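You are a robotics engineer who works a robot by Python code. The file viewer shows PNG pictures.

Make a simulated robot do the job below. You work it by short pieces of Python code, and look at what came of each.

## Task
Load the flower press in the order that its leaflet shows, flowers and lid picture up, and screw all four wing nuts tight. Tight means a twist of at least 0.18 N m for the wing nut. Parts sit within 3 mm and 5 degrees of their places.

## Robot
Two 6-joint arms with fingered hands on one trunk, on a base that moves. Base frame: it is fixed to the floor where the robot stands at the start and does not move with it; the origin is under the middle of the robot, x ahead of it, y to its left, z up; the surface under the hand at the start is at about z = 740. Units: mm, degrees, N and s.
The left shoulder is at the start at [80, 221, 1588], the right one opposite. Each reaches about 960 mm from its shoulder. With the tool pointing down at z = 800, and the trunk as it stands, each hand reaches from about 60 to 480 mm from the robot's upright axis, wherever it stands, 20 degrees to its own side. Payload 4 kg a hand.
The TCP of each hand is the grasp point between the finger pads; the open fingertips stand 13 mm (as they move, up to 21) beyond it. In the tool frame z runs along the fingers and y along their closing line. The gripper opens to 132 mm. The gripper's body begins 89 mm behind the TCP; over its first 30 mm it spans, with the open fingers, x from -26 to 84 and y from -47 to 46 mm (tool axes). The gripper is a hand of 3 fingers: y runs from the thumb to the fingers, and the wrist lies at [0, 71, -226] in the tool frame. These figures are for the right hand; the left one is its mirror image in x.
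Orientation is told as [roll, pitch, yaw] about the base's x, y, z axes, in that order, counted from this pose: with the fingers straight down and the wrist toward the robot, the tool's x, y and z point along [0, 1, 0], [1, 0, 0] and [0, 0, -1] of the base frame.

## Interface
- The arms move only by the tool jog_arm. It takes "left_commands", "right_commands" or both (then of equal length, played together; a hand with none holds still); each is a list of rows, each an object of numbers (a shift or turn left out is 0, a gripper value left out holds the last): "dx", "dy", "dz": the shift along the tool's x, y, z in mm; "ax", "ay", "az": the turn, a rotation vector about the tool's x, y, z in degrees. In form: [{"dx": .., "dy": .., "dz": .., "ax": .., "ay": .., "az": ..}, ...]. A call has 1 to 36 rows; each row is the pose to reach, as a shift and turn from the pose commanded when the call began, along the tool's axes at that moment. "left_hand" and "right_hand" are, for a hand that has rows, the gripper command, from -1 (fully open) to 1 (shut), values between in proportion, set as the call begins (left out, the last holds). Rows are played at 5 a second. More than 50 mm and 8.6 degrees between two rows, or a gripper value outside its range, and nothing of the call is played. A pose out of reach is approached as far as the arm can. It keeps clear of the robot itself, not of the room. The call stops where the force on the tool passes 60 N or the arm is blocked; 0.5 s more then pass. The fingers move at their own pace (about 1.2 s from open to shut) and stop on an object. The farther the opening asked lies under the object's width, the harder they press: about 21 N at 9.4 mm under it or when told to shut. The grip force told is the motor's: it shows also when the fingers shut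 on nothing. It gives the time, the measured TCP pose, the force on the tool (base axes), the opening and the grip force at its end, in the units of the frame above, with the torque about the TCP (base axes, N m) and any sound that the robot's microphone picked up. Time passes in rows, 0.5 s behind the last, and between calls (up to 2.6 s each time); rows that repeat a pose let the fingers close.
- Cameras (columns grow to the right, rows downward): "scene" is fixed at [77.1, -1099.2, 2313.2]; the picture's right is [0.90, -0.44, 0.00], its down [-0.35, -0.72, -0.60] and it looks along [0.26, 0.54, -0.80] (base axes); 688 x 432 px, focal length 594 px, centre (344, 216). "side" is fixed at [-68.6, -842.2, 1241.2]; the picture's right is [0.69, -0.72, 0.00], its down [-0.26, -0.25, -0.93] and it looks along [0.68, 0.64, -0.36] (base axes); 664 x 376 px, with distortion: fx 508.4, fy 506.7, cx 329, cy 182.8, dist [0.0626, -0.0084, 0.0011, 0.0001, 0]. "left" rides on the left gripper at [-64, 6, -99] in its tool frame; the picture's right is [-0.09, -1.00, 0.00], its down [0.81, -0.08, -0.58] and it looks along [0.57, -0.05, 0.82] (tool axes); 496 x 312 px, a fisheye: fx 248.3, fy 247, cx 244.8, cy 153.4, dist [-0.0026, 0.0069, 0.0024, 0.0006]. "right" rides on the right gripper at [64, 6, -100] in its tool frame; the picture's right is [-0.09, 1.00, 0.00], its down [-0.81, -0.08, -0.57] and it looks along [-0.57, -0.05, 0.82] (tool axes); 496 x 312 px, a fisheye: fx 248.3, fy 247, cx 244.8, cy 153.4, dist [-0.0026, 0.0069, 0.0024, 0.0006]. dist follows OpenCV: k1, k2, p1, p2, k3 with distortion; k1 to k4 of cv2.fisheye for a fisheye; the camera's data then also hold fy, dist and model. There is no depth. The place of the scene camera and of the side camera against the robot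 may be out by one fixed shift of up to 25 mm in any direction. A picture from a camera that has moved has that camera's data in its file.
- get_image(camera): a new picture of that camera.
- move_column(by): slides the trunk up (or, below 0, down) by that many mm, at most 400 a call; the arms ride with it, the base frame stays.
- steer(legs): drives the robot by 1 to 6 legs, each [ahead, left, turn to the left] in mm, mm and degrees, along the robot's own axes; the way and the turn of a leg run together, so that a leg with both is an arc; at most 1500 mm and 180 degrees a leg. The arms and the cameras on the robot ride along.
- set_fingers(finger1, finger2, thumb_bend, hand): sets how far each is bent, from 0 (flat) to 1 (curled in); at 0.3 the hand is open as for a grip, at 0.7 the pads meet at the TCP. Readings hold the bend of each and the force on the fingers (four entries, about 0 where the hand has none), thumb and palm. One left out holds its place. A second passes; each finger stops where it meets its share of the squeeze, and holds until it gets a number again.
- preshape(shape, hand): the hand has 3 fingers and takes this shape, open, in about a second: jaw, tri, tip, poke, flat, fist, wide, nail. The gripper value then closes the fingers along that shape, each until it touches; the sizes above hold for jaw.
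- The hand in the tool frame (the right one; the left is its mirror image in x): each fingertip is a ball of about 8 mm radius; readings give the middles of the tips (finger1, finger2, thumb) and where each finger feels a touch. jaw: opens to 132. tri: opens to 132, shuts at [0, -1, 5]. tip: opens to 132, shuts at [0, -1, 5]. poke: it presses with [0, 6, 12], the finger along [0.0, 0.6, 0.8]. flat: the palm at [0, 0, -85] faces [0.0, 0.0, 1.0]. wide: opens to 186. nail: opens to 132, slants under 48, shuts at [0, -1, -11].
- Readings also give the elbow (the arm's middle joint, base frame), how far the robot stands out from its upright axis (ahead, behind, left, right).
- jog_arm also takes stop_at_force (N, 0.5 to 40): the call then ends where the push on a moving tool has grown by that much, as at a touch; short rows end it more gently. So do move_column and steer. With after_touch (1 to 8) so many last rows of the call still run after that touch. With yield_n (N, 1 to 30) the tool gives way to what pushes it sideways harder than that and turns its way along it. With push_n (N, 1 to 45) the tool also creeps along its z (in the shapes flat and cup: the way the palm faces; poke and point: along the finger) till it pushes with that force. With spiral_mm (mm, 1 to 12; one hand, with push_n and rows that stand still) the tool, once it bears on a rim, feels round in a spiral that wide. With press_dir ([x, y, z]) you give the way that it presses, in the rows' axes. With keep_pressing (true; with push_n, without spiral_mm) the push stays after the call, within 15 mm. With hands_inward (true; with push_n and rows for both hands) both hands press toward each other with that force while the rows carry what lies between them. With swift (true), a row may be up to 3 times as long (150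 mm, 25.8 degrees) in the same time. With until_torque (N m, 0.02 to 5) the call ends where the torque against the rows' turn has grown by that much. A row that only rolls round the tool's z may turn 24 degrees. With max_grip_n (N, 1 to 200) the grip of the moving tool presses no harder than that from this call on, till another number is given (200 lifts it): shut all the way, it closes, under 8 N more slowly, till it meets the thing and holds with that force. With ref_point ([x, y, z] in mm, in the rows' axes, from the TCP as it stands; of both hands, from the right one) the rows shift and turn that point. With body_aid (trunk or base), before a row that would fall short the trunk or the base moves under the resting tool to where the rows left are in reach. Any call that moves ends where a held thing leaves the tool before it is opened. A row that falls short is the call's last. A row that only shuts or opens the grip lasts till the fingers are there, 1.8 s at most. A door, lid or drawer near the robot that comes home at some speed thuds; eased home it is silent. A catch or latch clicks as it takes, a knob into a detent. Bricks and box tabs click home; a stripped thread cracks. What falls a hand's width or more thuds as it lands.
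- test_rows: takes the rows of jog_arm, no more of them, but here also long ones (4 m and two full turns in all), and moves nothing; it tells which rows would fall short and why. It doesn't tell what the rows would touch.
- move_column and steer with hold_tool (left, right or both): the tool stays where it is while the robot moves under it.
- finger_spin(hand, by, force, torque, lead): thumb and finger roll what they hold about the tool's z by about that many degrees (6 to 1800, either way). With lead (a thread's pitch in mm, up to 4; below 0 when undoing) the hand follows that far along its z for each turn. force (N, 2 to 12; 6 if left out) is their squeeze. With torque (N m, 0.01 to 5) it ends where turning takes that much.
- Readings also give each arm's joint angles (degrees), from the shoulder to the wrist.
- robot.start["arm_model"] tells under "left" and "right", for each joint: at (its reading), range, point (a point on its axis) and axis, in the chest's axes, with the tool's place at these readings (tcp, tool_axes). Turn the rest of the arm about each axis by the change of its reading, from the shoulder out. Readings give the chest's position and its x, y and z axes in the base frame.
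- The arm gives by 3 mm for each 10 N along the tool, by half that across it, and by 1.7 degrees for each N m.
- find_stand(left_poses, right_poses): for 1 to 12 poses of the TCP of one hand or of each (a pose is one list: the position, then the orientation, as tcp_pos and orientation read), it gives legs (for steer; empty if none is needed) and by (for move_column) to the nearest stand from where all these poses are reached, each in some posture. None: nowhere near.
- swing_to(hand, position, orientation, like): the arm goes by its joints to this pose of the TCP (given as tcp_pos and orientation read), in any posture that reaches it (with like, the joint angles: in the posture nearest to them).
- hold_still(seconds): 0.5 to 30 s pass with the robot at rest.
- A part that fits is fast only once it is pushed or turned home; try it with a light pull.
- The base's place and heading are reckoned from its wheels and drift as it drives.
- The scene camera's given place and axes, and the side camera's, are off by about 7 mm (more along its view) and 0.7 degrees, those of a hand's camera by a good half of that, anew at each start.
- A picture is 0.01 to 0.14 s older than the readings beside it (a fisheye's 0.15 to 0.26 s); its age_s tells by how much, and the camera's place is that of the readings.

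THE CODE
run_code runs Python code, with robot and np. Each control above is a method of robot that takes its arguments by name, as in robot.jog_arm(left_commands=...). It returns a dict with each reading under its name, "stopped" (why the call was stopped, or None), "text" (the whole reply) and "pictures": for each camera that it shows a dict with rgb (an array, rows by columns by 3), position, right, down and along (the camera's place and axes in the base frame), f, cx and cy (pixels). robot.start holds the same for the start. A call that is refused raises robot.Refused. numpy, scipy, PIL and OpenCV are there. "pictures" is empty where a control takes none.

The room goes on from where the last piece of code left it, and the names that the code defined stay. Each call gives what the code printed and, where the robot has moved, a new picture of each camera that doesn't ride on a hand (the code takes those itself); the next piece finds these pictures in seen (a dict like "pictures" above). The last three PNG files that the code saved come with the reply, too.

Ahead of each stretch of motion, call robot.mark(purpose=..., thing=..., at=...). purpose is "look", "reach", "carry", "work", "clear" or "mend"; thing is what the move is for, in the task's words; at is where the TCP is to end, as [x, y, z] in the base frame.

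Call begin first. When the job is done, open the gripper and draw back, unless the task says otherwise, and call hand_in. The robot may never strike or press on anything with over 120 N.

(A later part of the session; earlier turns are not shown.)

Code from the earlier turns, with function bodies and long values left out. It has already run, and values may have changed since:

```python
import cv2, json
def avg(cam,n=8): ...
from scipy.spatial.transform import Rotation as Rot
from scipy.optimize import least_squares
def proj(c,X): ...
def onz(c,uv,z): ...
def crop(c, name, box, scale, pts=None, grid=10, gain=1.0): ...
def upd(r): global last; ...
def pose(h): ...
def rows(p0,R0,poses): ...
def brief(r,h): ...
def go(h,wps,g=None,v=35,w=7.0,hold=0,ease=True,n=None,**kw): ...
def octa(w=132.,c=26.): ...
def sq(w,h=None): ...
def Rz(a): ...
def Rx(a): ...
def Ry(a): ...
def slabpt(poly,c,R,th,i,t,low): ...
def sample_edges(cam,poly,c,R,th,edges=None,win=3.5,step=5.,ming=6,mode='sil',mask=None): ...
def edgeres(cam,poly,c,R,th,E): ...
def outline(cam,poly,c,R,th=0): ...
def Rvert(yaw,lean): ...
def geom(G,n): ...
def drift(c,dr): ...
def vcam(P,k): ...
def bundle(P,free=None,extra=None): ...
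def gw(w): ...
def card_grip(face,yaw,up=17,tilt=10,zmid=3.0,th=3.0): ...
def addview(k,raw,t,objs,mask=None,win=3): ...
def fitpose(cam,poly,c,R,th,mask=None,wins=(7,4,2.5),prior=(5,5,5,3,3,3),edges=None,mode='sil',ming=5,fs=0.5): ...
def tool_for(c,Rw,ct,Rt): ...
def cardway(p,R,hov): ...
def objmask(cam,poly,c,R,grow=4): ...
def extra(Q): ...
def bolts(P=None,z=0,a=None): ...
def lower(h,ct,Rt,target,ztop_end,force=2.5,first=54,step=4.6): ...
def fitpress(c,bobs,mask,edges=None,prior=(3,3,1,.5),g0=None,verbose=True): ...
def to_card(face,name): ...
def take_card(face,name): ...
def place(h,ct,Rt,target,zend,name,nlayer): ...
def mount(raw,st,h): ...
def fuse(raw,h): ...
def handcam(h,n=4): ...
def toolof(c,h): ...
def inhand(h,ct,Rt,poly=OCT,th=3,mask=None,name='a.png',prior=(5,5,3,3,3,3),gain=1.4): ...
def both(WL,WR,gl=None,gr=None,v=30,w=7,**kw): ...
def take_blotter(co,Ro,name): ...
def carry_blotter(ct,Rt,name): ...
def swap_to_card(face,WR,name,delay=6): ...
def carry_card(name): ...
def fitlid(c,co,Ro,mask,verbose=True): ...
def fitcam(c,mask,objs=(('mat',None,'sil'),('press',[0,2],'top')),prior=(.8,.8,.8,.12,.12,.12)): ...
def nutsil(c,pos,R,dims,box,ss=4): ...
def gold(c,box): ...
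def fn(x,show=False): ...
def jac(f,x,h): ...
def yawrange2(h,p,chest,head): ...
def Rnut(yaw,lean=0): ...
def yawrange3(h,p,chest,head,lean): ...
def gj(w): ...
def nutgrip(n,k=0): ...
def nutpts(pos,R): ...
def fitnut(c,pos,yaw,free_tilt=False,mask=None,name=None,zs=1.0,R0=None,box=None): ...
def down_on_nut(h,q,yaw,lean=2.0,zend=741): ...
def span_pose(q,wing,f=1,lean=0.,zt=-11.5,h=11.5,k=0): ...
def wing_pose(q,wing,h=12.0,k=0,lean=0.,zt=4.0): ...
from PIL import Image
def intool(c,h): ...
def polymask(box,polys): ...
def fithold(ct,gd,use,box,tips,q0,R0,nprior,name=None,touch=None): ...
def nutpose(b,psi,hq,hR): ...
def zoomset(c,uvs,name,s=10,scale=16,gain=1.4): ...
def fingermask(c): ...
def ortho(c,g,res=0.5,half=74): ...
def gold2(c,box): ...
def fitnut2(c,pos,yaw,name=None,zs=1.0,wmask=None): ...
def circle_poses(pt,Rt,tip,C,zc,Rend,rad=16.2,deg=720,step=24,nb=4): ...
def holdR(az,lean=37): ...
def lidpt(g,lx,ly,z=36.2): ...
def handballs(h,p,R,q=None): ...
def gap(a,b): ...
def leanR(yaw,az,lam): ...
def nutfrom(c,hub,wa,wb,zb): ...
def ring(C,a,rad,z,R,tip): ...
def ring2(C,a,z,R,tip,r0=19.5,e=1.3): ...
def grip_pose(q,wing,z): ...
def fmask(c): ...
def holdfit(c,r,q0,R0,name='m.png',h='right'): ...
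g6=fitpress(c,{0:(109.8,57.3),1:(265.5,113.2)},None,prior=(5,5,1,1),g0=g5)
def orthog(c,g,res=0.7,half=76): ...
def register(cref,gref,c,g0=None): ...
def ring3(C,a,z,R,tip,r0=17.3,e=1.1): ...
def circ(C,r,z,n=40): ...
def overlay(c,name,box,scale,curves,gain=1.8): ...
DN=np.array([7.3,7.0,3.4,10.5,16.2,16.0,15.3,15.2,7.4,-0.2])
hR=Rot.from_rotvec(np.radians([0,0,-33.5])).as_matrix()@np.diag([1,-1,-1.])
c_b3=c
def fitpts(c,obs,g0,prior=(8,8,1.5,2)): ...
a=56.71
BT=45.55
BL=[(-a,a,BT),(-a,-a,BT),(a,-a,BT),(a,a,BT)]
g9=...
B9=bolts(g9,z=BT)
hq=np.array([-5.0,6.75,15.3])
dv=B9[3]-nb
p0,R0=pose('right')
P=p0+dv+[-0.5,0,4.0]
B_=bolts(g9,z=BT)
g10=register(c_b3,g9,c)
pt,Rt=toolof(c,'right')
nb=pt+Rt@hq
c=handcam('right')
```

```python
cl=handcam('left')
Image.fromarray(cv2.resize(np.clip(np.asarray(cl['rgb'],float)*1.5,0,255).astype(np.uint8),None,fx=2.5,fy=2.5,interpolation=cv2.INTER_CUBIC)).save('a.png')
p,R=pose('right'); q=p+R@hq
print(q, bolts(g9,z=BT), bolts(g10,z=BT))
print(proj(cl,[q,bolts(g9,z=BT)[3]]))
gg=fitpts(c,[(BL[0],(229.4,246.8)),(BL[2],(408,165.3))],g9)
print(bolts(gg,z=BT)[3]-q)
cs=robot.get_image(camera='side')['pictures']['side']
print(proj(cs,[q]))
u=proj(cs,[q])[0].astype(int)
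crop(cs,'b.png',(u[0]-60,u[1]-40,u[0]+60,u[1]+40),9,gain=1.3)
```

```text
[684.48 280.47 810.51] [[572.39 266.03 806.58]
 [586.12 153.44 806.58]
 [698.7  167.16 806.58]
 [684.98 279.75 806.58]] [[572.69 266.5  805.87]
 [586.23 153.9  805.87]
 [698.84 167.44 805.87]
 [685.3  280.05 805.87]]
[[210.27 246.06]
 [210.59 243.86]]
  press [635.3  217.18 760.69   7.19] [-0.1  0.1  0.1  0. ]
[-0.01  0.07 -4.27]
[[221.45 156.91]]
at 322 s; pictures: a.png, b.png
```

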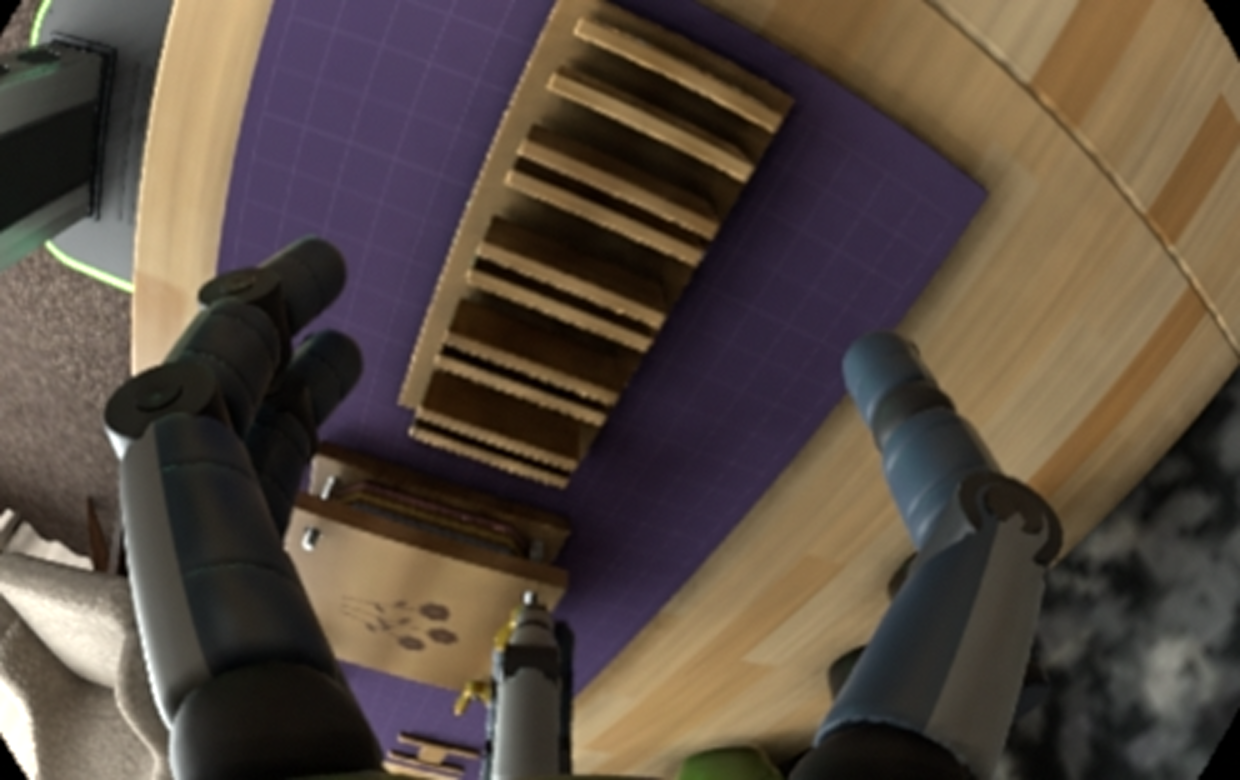

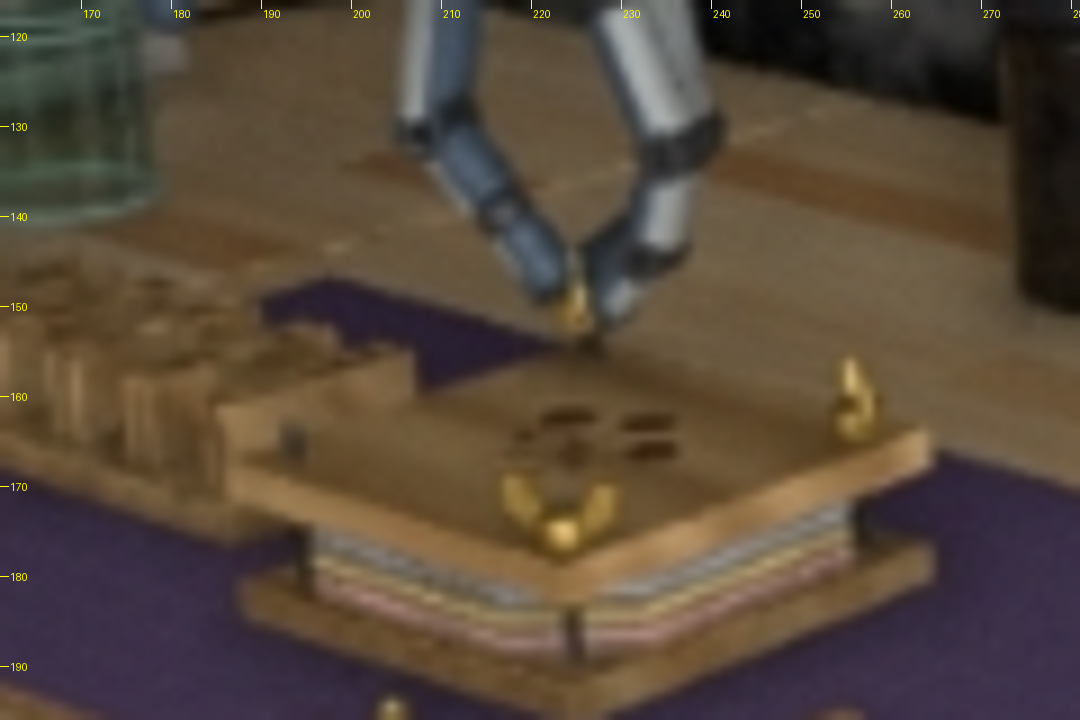

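```python
p0,R0=pose('right')
robot.mark(purpose='carry',thing='third wing nut onto the far left bolt',at=[round(p0[0]+0.7),round(p0[1]),round(p0[2]-11)])
ps=[(p0+np.array([0.7,-0.1,-d]),R0) for d in [1.5,3,4.5,6,7.5,9,10.5,11.5]]
r=upd(robot.jog_arm(right_commands=rows(p0,R0,ps),stop_at_force=3.5)); brief(r,'right')
print(r['text'])
c=handcam('right')
crop(c,'a.png',(200,90,340,200),8,gain=1.7)
```

```text
right t 323.9 stop stopped in row 6 (right hand): the force on the tool changed by as much as was asked; the commanded pose now lies on the row's line, as far along as the tool got pos [687.0, 289.8, 822.5] ori [0.1, -0.2, -66.3] F [0.1, 1.8, 2.2] T [-0.01, 0.02, -0.01] open 2.5 grip 2.4 ff [1.8, 0.2, 0.0, 0.1, 2.4, 0.0] q [-26.3, 44.2, 0.0, 39.4, 40.1, -80.3, 91.3]
t: 323.9
left_tcp_pos: [622.7, 463.6, 876.2]
left_orientation: [-0.4, 1.4, -155.2]
left_ft_force: [0.4, -0.4, 0.1]
left_wrist_torque: [-0.04, -0.01, 0.0]
left_opening: 106.9
left_finger_force: 0.0
left_shape: wide
left_bend: [0.37, 0.37, 0.38]
left_finger forces: [0.1, 0.0, 0.1, 0.1, 0.0, 0.0]
left_fingertips: [[-11.4, 63.0, 5.2], [12.1, 61.7, 5.3], [0.5, -63.0, 4.0]]
left_joint angles: [7.2, 8.2, 0.0, 104.8, -9.2, -72.5, -167.8]
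left_elbow: [226.5, 360.0, 1004.6]
right_tcp_pos: [687.0, 289.8, 822.5]
right_orientation: [0.1, -0.2, -66.3]
right_ft_force: [0.1, 1.8, 2.2]
right_wrist_torque: [-0.01, 0.02, -0.01]
right_opening: 2.5
right_finger_force: 2.4
right_shape: fingers
right_bend: [0.71, 0.62, 0.7]
right_finger forces: [1.8, 0.2, 0.0, 0.1, 2.4, 0.0]
right_fingertips: [[11.8, 4.8, 2.7], [-12.8, 20.6, 4.5], [0.2, -8.5, 3.8]]
right_touch: [[7.9, -0.2, 4.0], -, [4.9, -0.5, 4.0]]
right_joint angles: [-26.3, 44.2, 0.0, 39.4, 40.1, -80.3, 91.3]
right_elbow: [423.7, 51.9, 1129.6]
right joints allow a turn about the tool's z of: [70.0, -10.0]
trunk travel left (down, up): [-621.0, 219.0]
robot x, y, heading: [85.0, 113.4, 4.6]
stands out: [710.0, 290.0, 385.0, 315.0]
chest position: [82.9, 115.0, 1369.1]
chest axes: [[0.9965, 0.0838, -0.0029], [-0.0838, 0.9965, -0.001], [0.0028, 0.0013, 1.0]]
stopped in row 6 (right hand): the force on the tool changed by as much as was asked; the commanded pose now lies on the row's line, as far along as the tool got
at 324 s; pictures: scene, side, a.png
```

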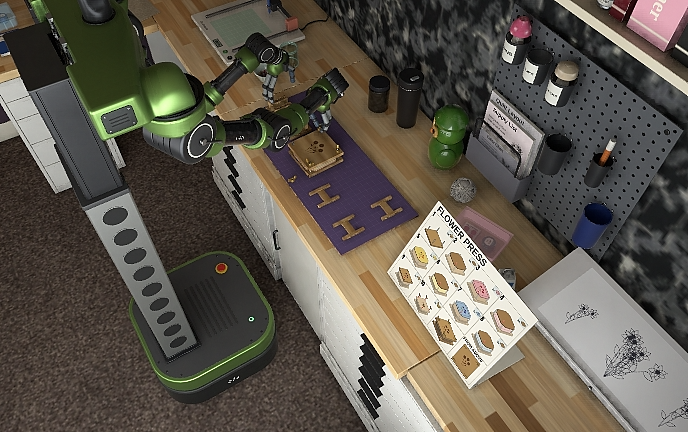

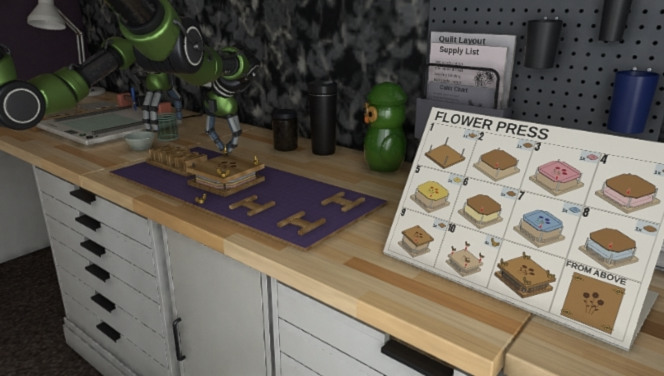

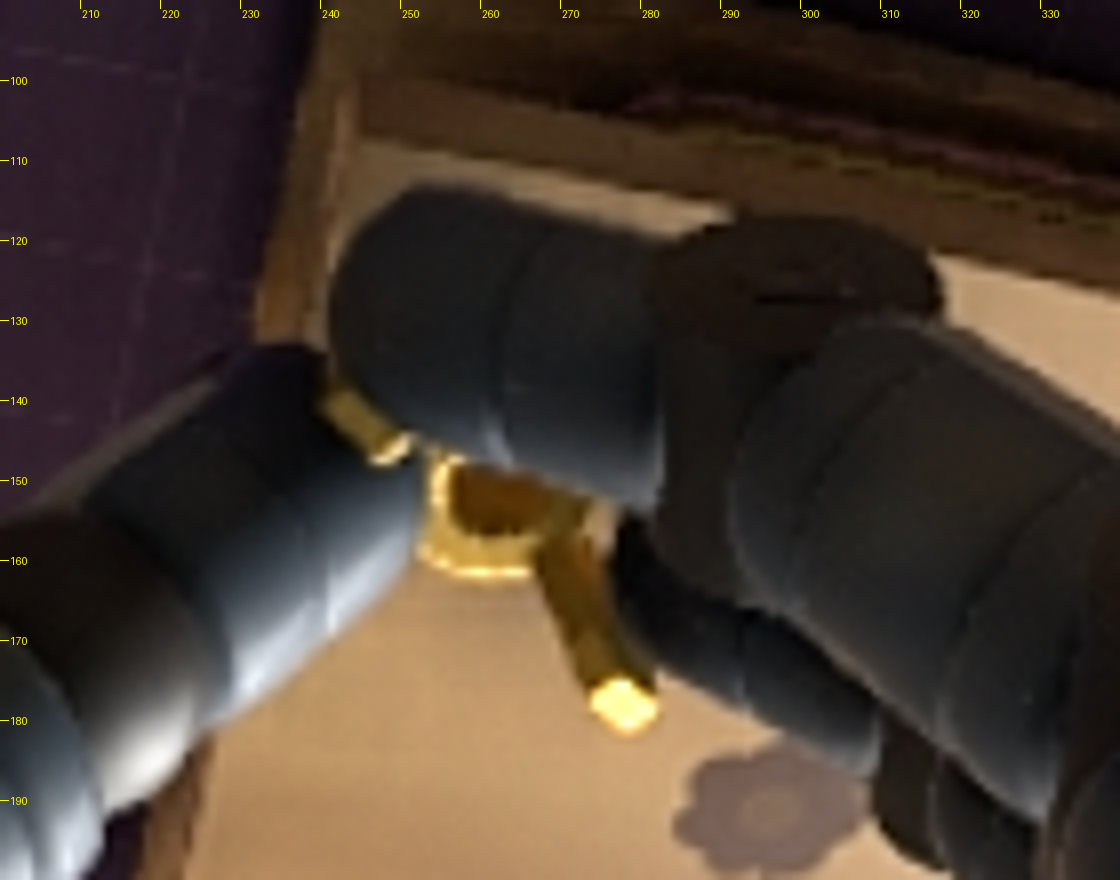

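```python
r_now=r
q1,R1=holdfit(c,r,hq,hR,name='m.png')
cl=handcam('left')
u=proj(cl,[bolts(g9,z=BT)[3]])[0].astype(int)
crop(cl,'b.png',(u[0]-30,u[1]-25,u[0]+30,u[1]+25),16,gain=1.8)
cs=avg('side',8)
crop(cs,'a.png',(205,135,245,165),24,gain=1.6)
```

```text
Traceback (most recent call last):
  File "code156", line 2, in <module>
    q1,R1=holdfit(c,r,hq,hR,name='m.png')
          ~~~~~~~^^^^^^^^^^^^^^^^^^^^^^^^
  File "code120", line 3, in holdfit
    ct=intool(c,h); tips=np.array(r[h+'_fingertips']); tch=np.array(r[h+'_touch'],float)
                                                           ~~~~~~~~^^^^^^^^^^^^^^^^^^^^^
ValueError: setting an array element with a sequence. The requested array has an inhomogeneous shape after 1 dimensions. The detected shape was (3,) + inhomogeneous part.
at 324 s; pictures: none, as the robot has not moved
```

```python
print(r['right_touch'])
ct=intool(c,'right'); tips=np.array(r['right_fingertips'])
bx=np.array([232,125,292,190]); gd=gold(ct,bx)
use=polymask(bx,[[(236,138),(241,138),(243,140),(247,143),(251,145),(251.5,151),(236,151)],
                  [(252,148),(274,154),(277,166),(280,171),(285,173),(286,179),(282,186),(260,186),(248,175),(248,165),(252,160)]])
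def fitfree(ct,gd,use,box,q0,R0,name):
    ap=lambda x:(q0+x[:3],Rot.from_rotvec(np.radians(x[3:])).as_matrix()@R0)
    def f(x):
        q,R=ap(x)
        return np.concatenate([((nutsil(ct,q,R,DN,box)-gd)*use).ravel()*0.7, x/np.array([3,3,1.5,20,20,20])])
    x=least_squares(f,np.zeros(6),jac=lambda x:jac(f,x,[.3,.3,.3,2,2,2]),loss='soft_l1',f_scale=0.5,max_nfev=40).x
    q,R=ap(x); print('base',q.round(2),'axis up',R[:,2].round(3),'wing',R[:,0].round(3),'x',x.round(2))
    S=nutsil(ct,q,R,DN,box); im=cv2.resize(np.clip(ct['rgb'][box[1]:box[3],box[0]:box[2]]*2,0,255).astype(np.uint8),None,fx=14,fy=14,interpolation=cv2.INTER_CUBIC)
    cs,_=cv2.findContours((cv2.resize(S,None,fx=14,fy=14,interpolation=cv2.INTER_CUBIC)>0.5).astype(np.uint8),cv2.RETR_LIST,cv2.CHAIN_APPROX_NONE)
    cv2.drawContours(im,cs,-1,(0,255,255),1); Image.fromarray(im).save(name)
    return q,R
q1,R1=fitfree(ct,gd,use,bx,hq,hR,'m.png')
for nm,t in zip(['F1','F2','T'],tips): print('  ',nm,(R1.T@(t-q1)).round(1))
p,R=pose('right'); print(p+R@q1,R@R1[:,2])
cl=handcam('left')
u=proj(cl,[bolts(g9,z=BT)[3]])[0].astype(int)
crop(cl,'b.png',(u[0]-30,u[1]-25,u[0]+30,u[1]+25),16,gain=1.8)
cs=avg('side',8)
crop(cs,'a.png',(205,135,245,165),24,gain=1.6)
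```

```text
[[7.9, -0.2, 4.0], None, [4.9, -0.5, 4.0]]
base [  2.9    9.41 -20.94] axis up [ 0.74 -0.38 -0.56] wing [ 0.44 -0.35  0.82] x [  7.9    2.66 -36.24 -25.46 -49.95  -0.06]
   F1 [25.1 -2.8 -4.9]
   F2 [ 10.1  -4.  -30. ]
   T [25.5 14.4 -9. ]
[693.37 282.4  843.48] [0.52 0.64 0.56]
at 324 s; pictures: m.png, b.png, a.png
```

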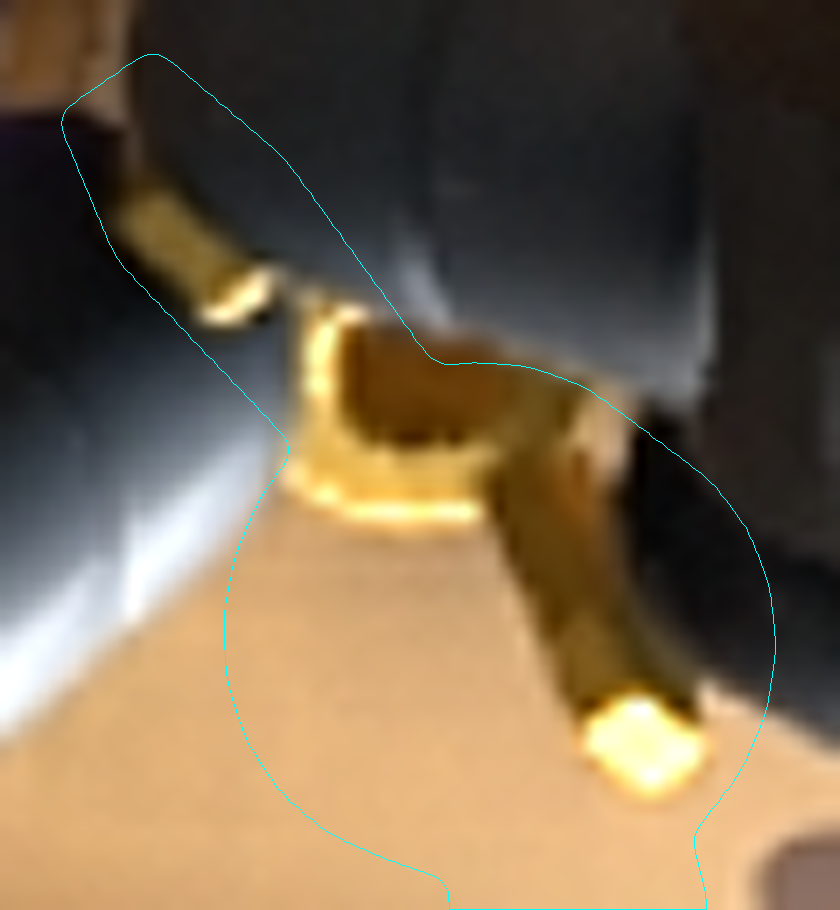

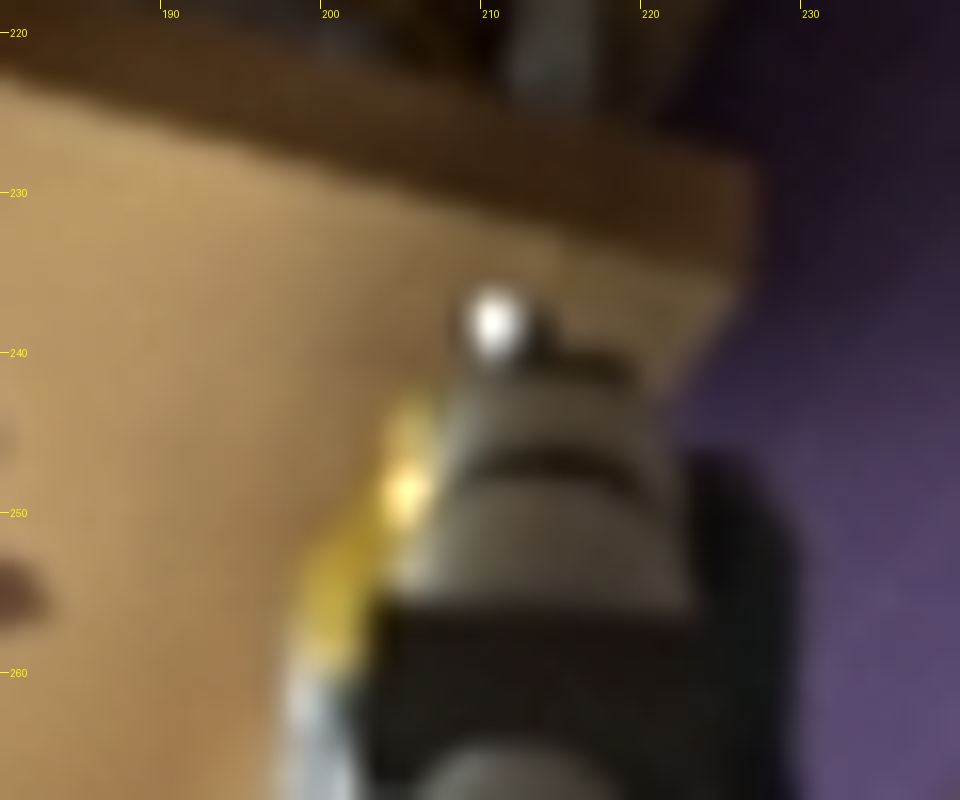

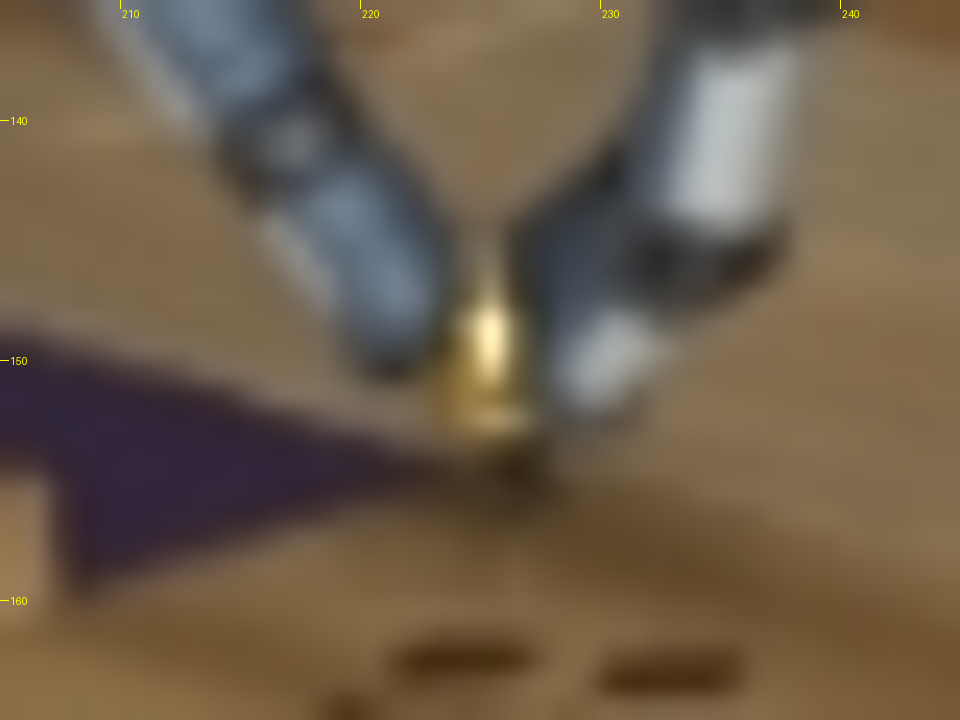

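```python
print(DN)
p,R=pose('right')
gr=register(c_b3,g9,c) if False else None
Image.fromarray(cv2.resize(np.clip(np.asarray(c['rgb'],float)*1.5,0,255).astype(np.uint8),None,fx=2.5,fy=2.5,interpolation=cv2.INTER_CUBIC)).save('a.png')
def nutcurves(q,Rn):
    a=np.arange(40)*2*np.pi/40
    top=np.c_[7.1*np.cos(a),7.1*np.sin(a),np.full(40,7.2)]
    bore=np.c_[4.2*np.cos(a),4.2*np.sin(a),np.full(40,7.2)]
    return [(q+top@Rn.T,(0,255,255)),(q+bore@Rn.T,(0,255,0)),(nutpts(q,Rn),(255,0,255))]
overlay(ct,'b.png',(232,125,292,190),15,nutcurves(hq,hR),gain=1.5)
print(r['right_fingertips'])
```

```text
[ 7.3  7.   3.4 10.5 16.2 16.  15.3 15.2  7.4 -0.2]
[[11.8, 4.8, 2.7], [-12.8, 20.6, 4.5], [0.2, -8.5, 3.8]]
at 324 s; pictures: a.png, b.png
```

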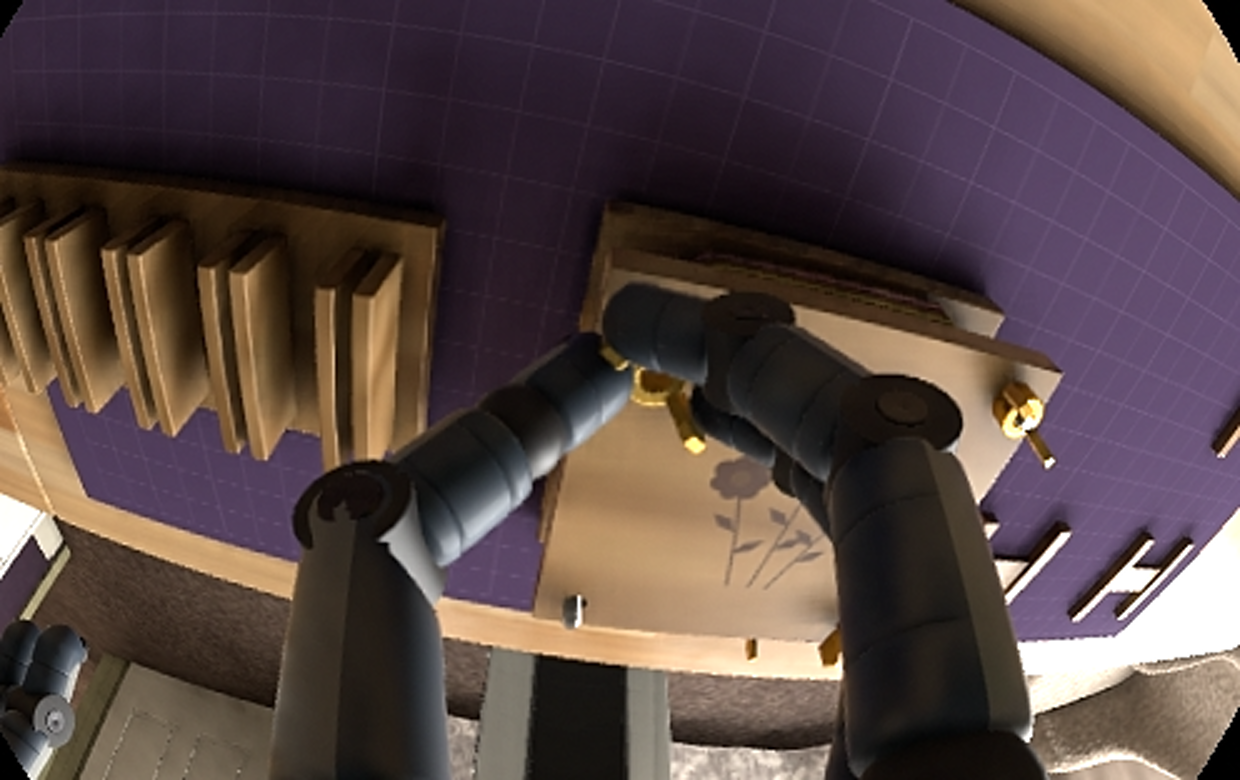

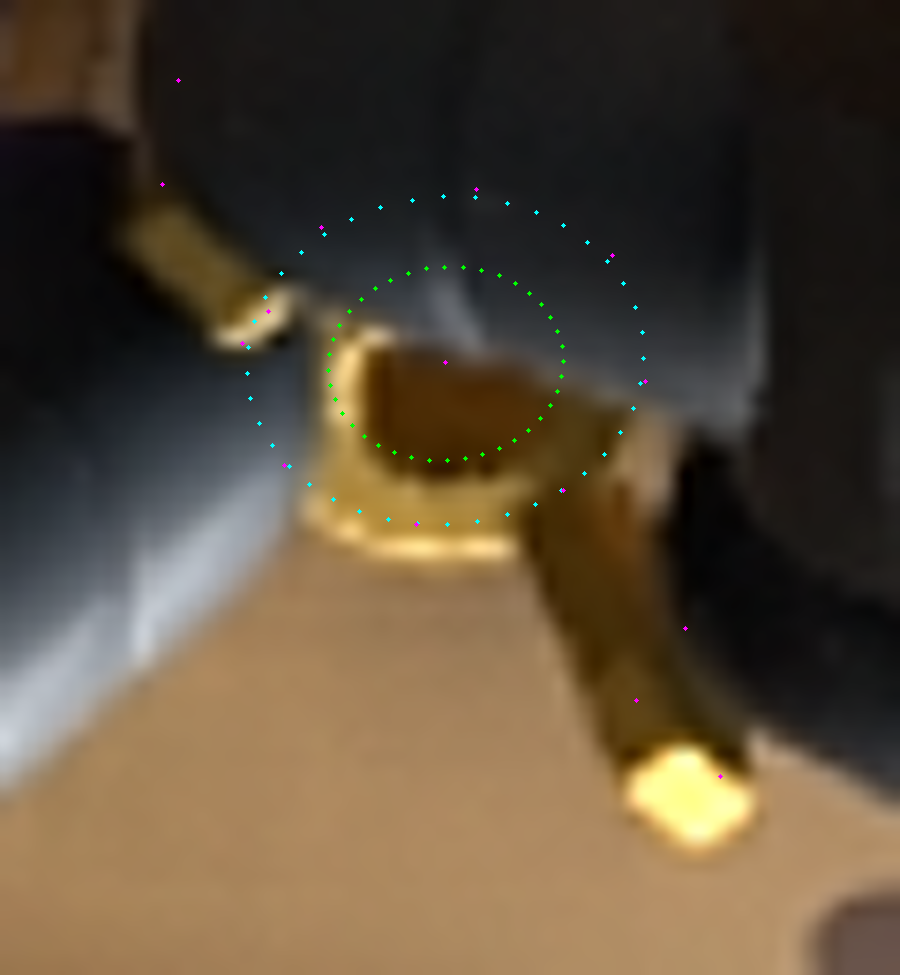

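```python
robot.mark(purpose='carry',thing='third wing nut onto the far left bolt',at=[688,288,815])
r=upd(robot.set_fingers(finger1=0.728,finger2=0.625,thumb_bend=0.72,hand='right')); brief(r,'right')
print(r['right_fingertips'],r['right_touch'])
c=handcam('right'); ct=intool(c,'right')
overlay(ct,'b.png',(232,125,292,190),15,nutcurves(hq,hR),gain=1.5)
g11=register(c_b3,g9,c,g0=g10)
p,R=pose('right'); print(bolts(g11,z=BT)[3]-(p+R@hq))
zoomset(c,proj(c,[bolts(g11,z=BT)[0],bolts(g11,z=BT)[2]]),'a.png',s=12)
```

```text
right t 324.8 stop None pos [686.8, 288.6, 823.4] ori [0.1, -0.3, -66.3] F [0.1, -0.2, 1.1] T [0.03, -0.01, -0.01] open 1.2 grip 7.1 ff [5.8, 0.8, 0.0, 0.0, 6.8, 0.0] q [-26.3, 44.2, 0.0, 39.5, 40.1, -80.3, 91.4]
[[11.8, 4.8, 2.7], [-11.1, 21.7, 6.1], [0.1, -6.0, 1.9]] [[7.9, 1.1, 2.9], [-15.4, 16.6, 6.5], [3.3, -0.4, 3.4]]
  reg [ 0.19  0.52  0.65 -0.2 ] 15746 0.109 0.1087
[ 0.72  0.05 -1.61]
at 325 s; pictures: scene, side, b.png, tmp.png, a.png
```

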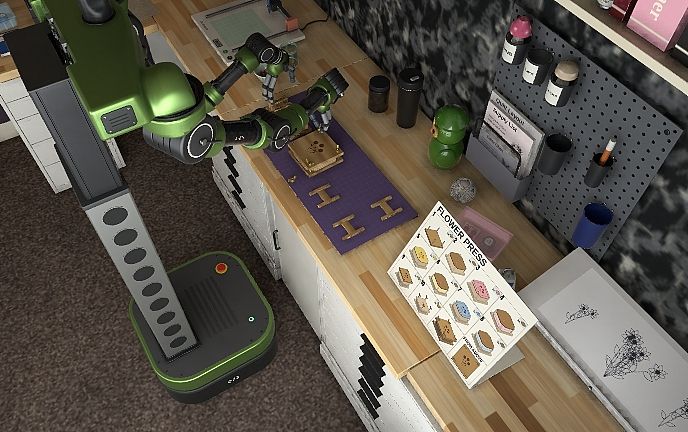

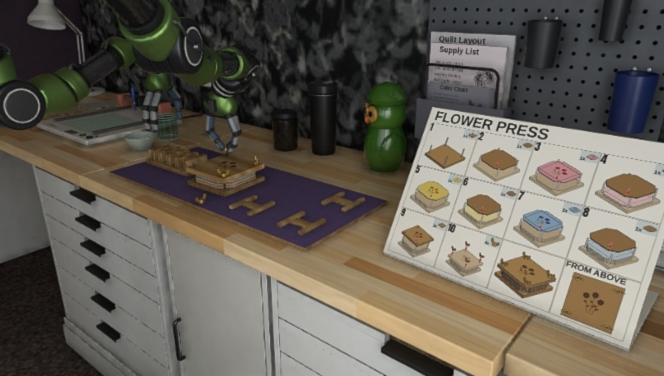

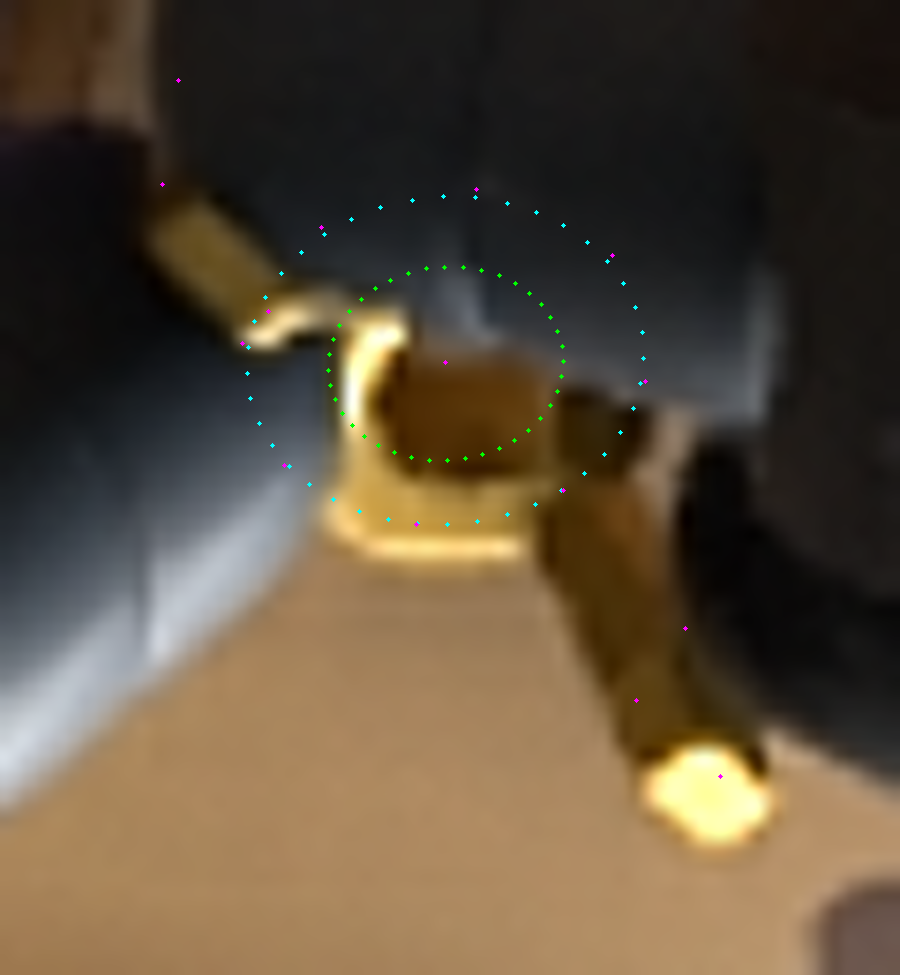

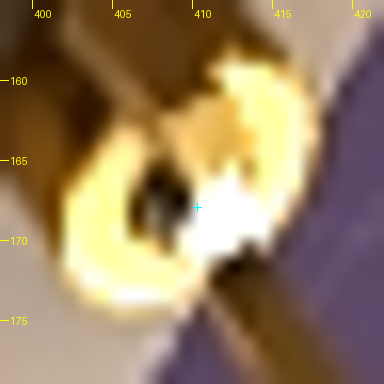

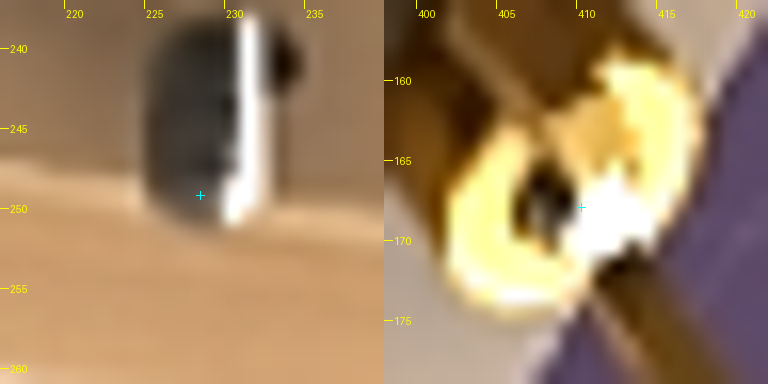

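```python
cl=handcam('left',8)
u=proj(cl,[bolts(g9,z=BT)[3]])[0].astype(int)
crop(cl,'b.png',(190,212,235,262),20,gain=1.8,grid=5)
cs=avg('side',16)
crop(cs,'a.png',(212,140,240,162),36,gain=2.0,grid=2)
crop(cs,'c.png',(180,140,270,195),12,gain=2.0,grid=5)
```

```text
at 325 s; pictures: b.png, a.png, c.png
```

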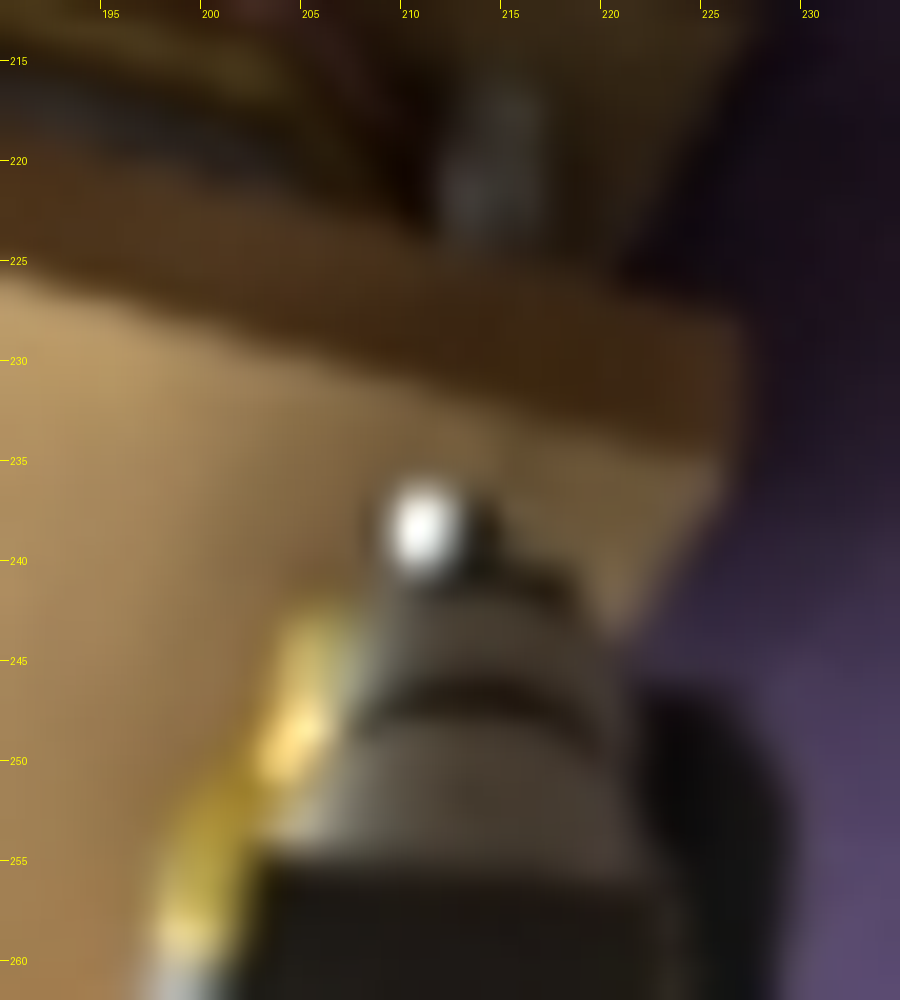

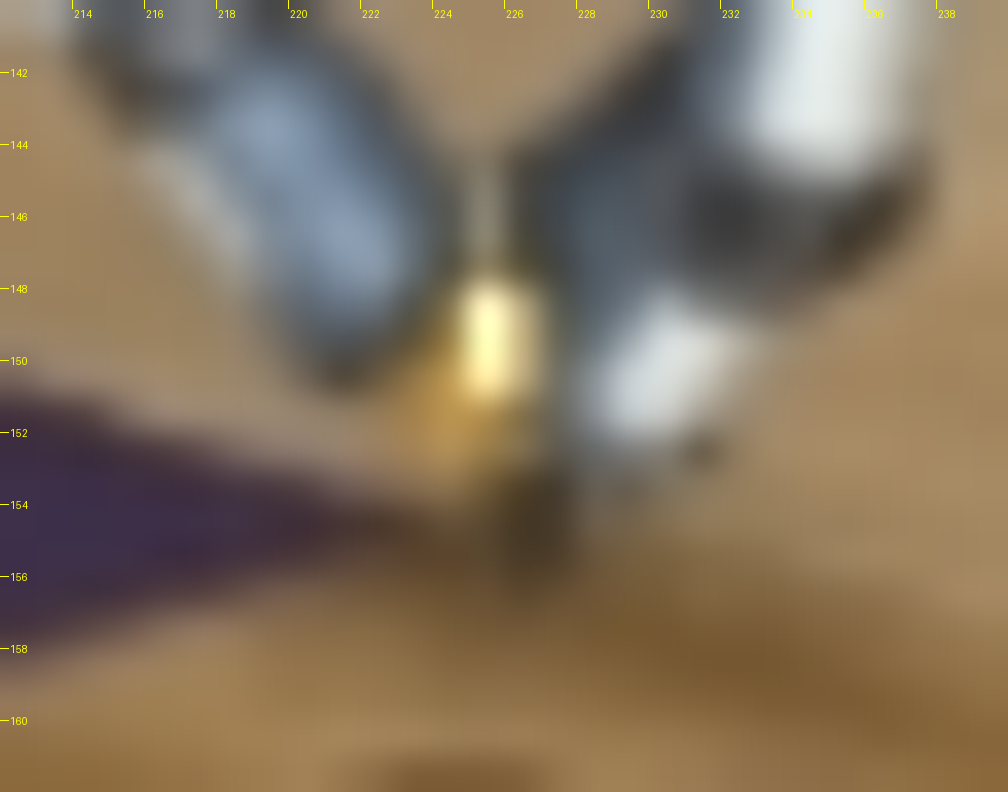

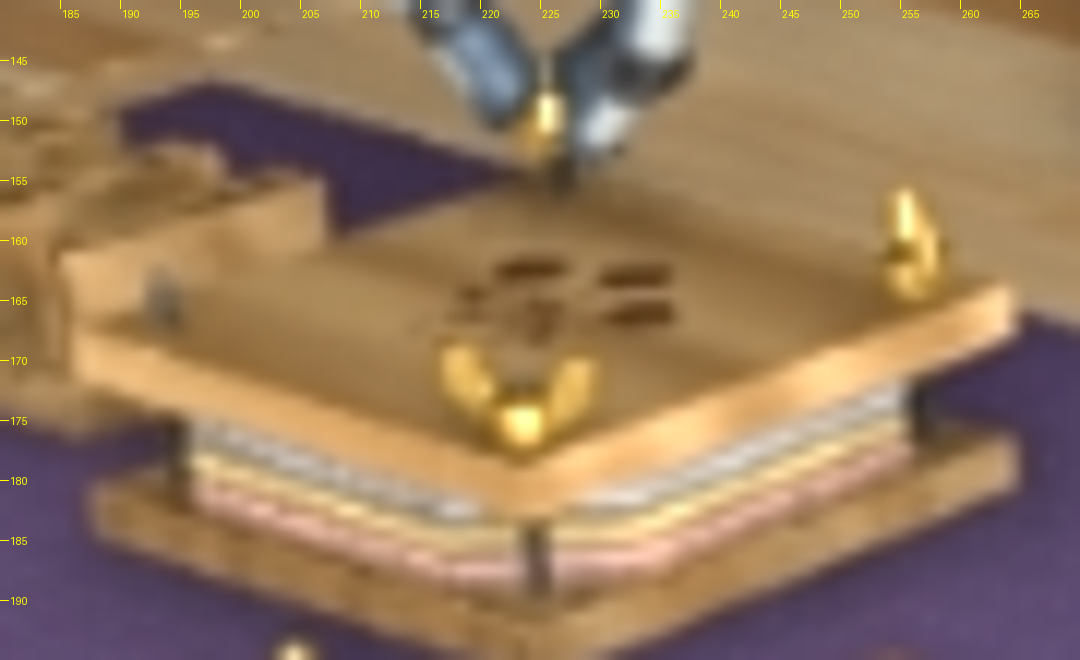

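```python
B3=bolts(g11,z=BT)[3]; print(B3)
for z in (813.7,815.7,817.7):
    print(z,onz(c,(263.0,151.6),z)[0]-B3, onz(c,(279.2,178.0),z+8.6)[0]-B3)
# lid edges and corner near B3
overlay(c,'a.png',(205,70,330,235),6,[(np.array([lidpt(g11,lx,ly,z) for lx,ly in [(70.2,t) for t in np.arange(-70,70.3,3)]+[(t,70.2) for t in np.arange(-70,70.3,3)]]),col) for z,col in[(36.2,(0,255,255)),(26.2,(0,255,0)),(0,(255,0,255))]]+[(circ(B3,3,B3[2]),(255,255,255))],gain=2.2)
```

```text
[685.71 280.4  806.52]
813.7 [-3.37 -1.81  7.18] [-11.72 -14.01  15.78]
815.7 [-2.13 -1.19  9.18] [-10.21 -13.11  17.78]
817.7 [-0.88 -0.58 11.18] [ -8.7  -12.21  19.78]
at 325 s; pictures: a.png
```

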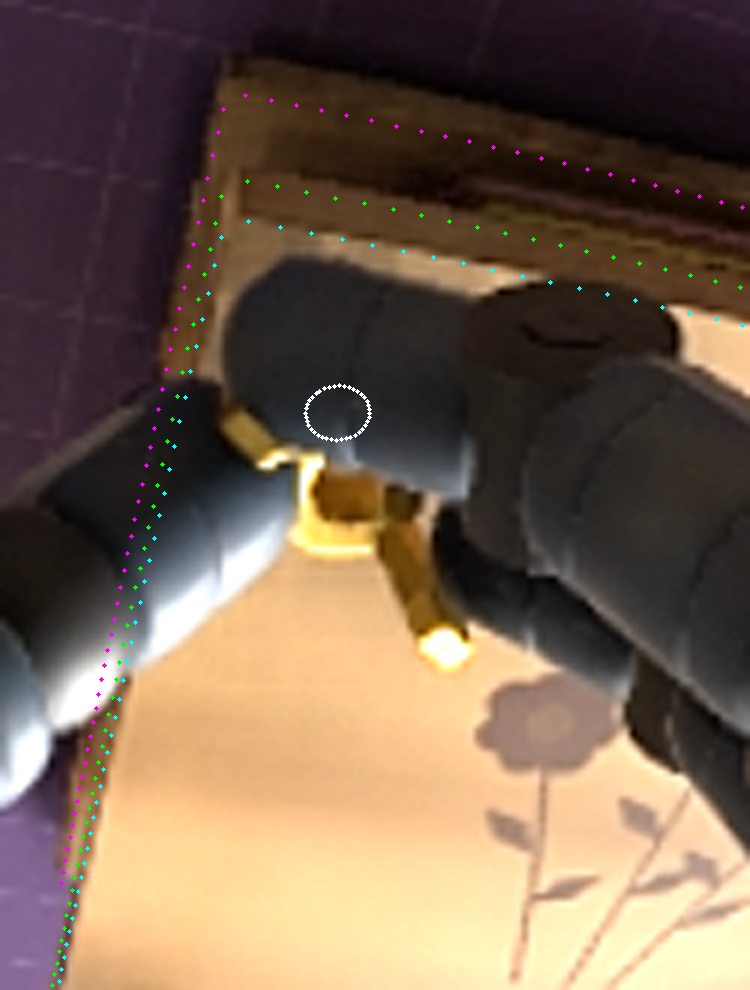

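```python
hq3=np.array([-5.5,7.2,13.7])
p0,R0=pose('right')
ps=[(p0+np.array([1.5,-0.4,0]),R0)]+[(p0+np.array([1.5,-0.4,-d]),R0) for d in [1,2,3,4,4.8,4.8,4.8]]
r=upd(robot.jog_arm(right_commands=rows(p0,R0,ps))); brief(r,'right')
print(r['right_fingertips'],r['right_touch'])
c=handcam('right'); ct=intool(c,'right')
overlay(ct,'b.png',(232,125,292,190),15,nutcurves(hq3,hR),gain=1.5)
cs=avg('side',16)
crop(cs,'a.png',(212,140,240,162),30,gain=2.0,grid=2)
```

```text
right t 327.1 stop None pos [687.8, 288.8, 819.3] ori [0.1, -0.2, -66.3] F [0.5, 3.0, 2.9] T [0.0, 0.0, 0.0] open 1.5 grip 4.2 ff [3.1, 0.4, 0.0, 0.0, 5.3, 0.0] q [-26.2, 44.9, 0.0, 37.6, 40.3, -79.4, 90.5]
[[12.5, 4.0, 2.6], [-12.3, 20.7, 4.6], [0.2, -8.4, 4.2]] [[8.0, -0.8, 4.2], [-12.9, 14.2, 3.2], [1.9, -2.2, 4.4]]
at 327 s; pictures: scene, side, b.png, a.png
```

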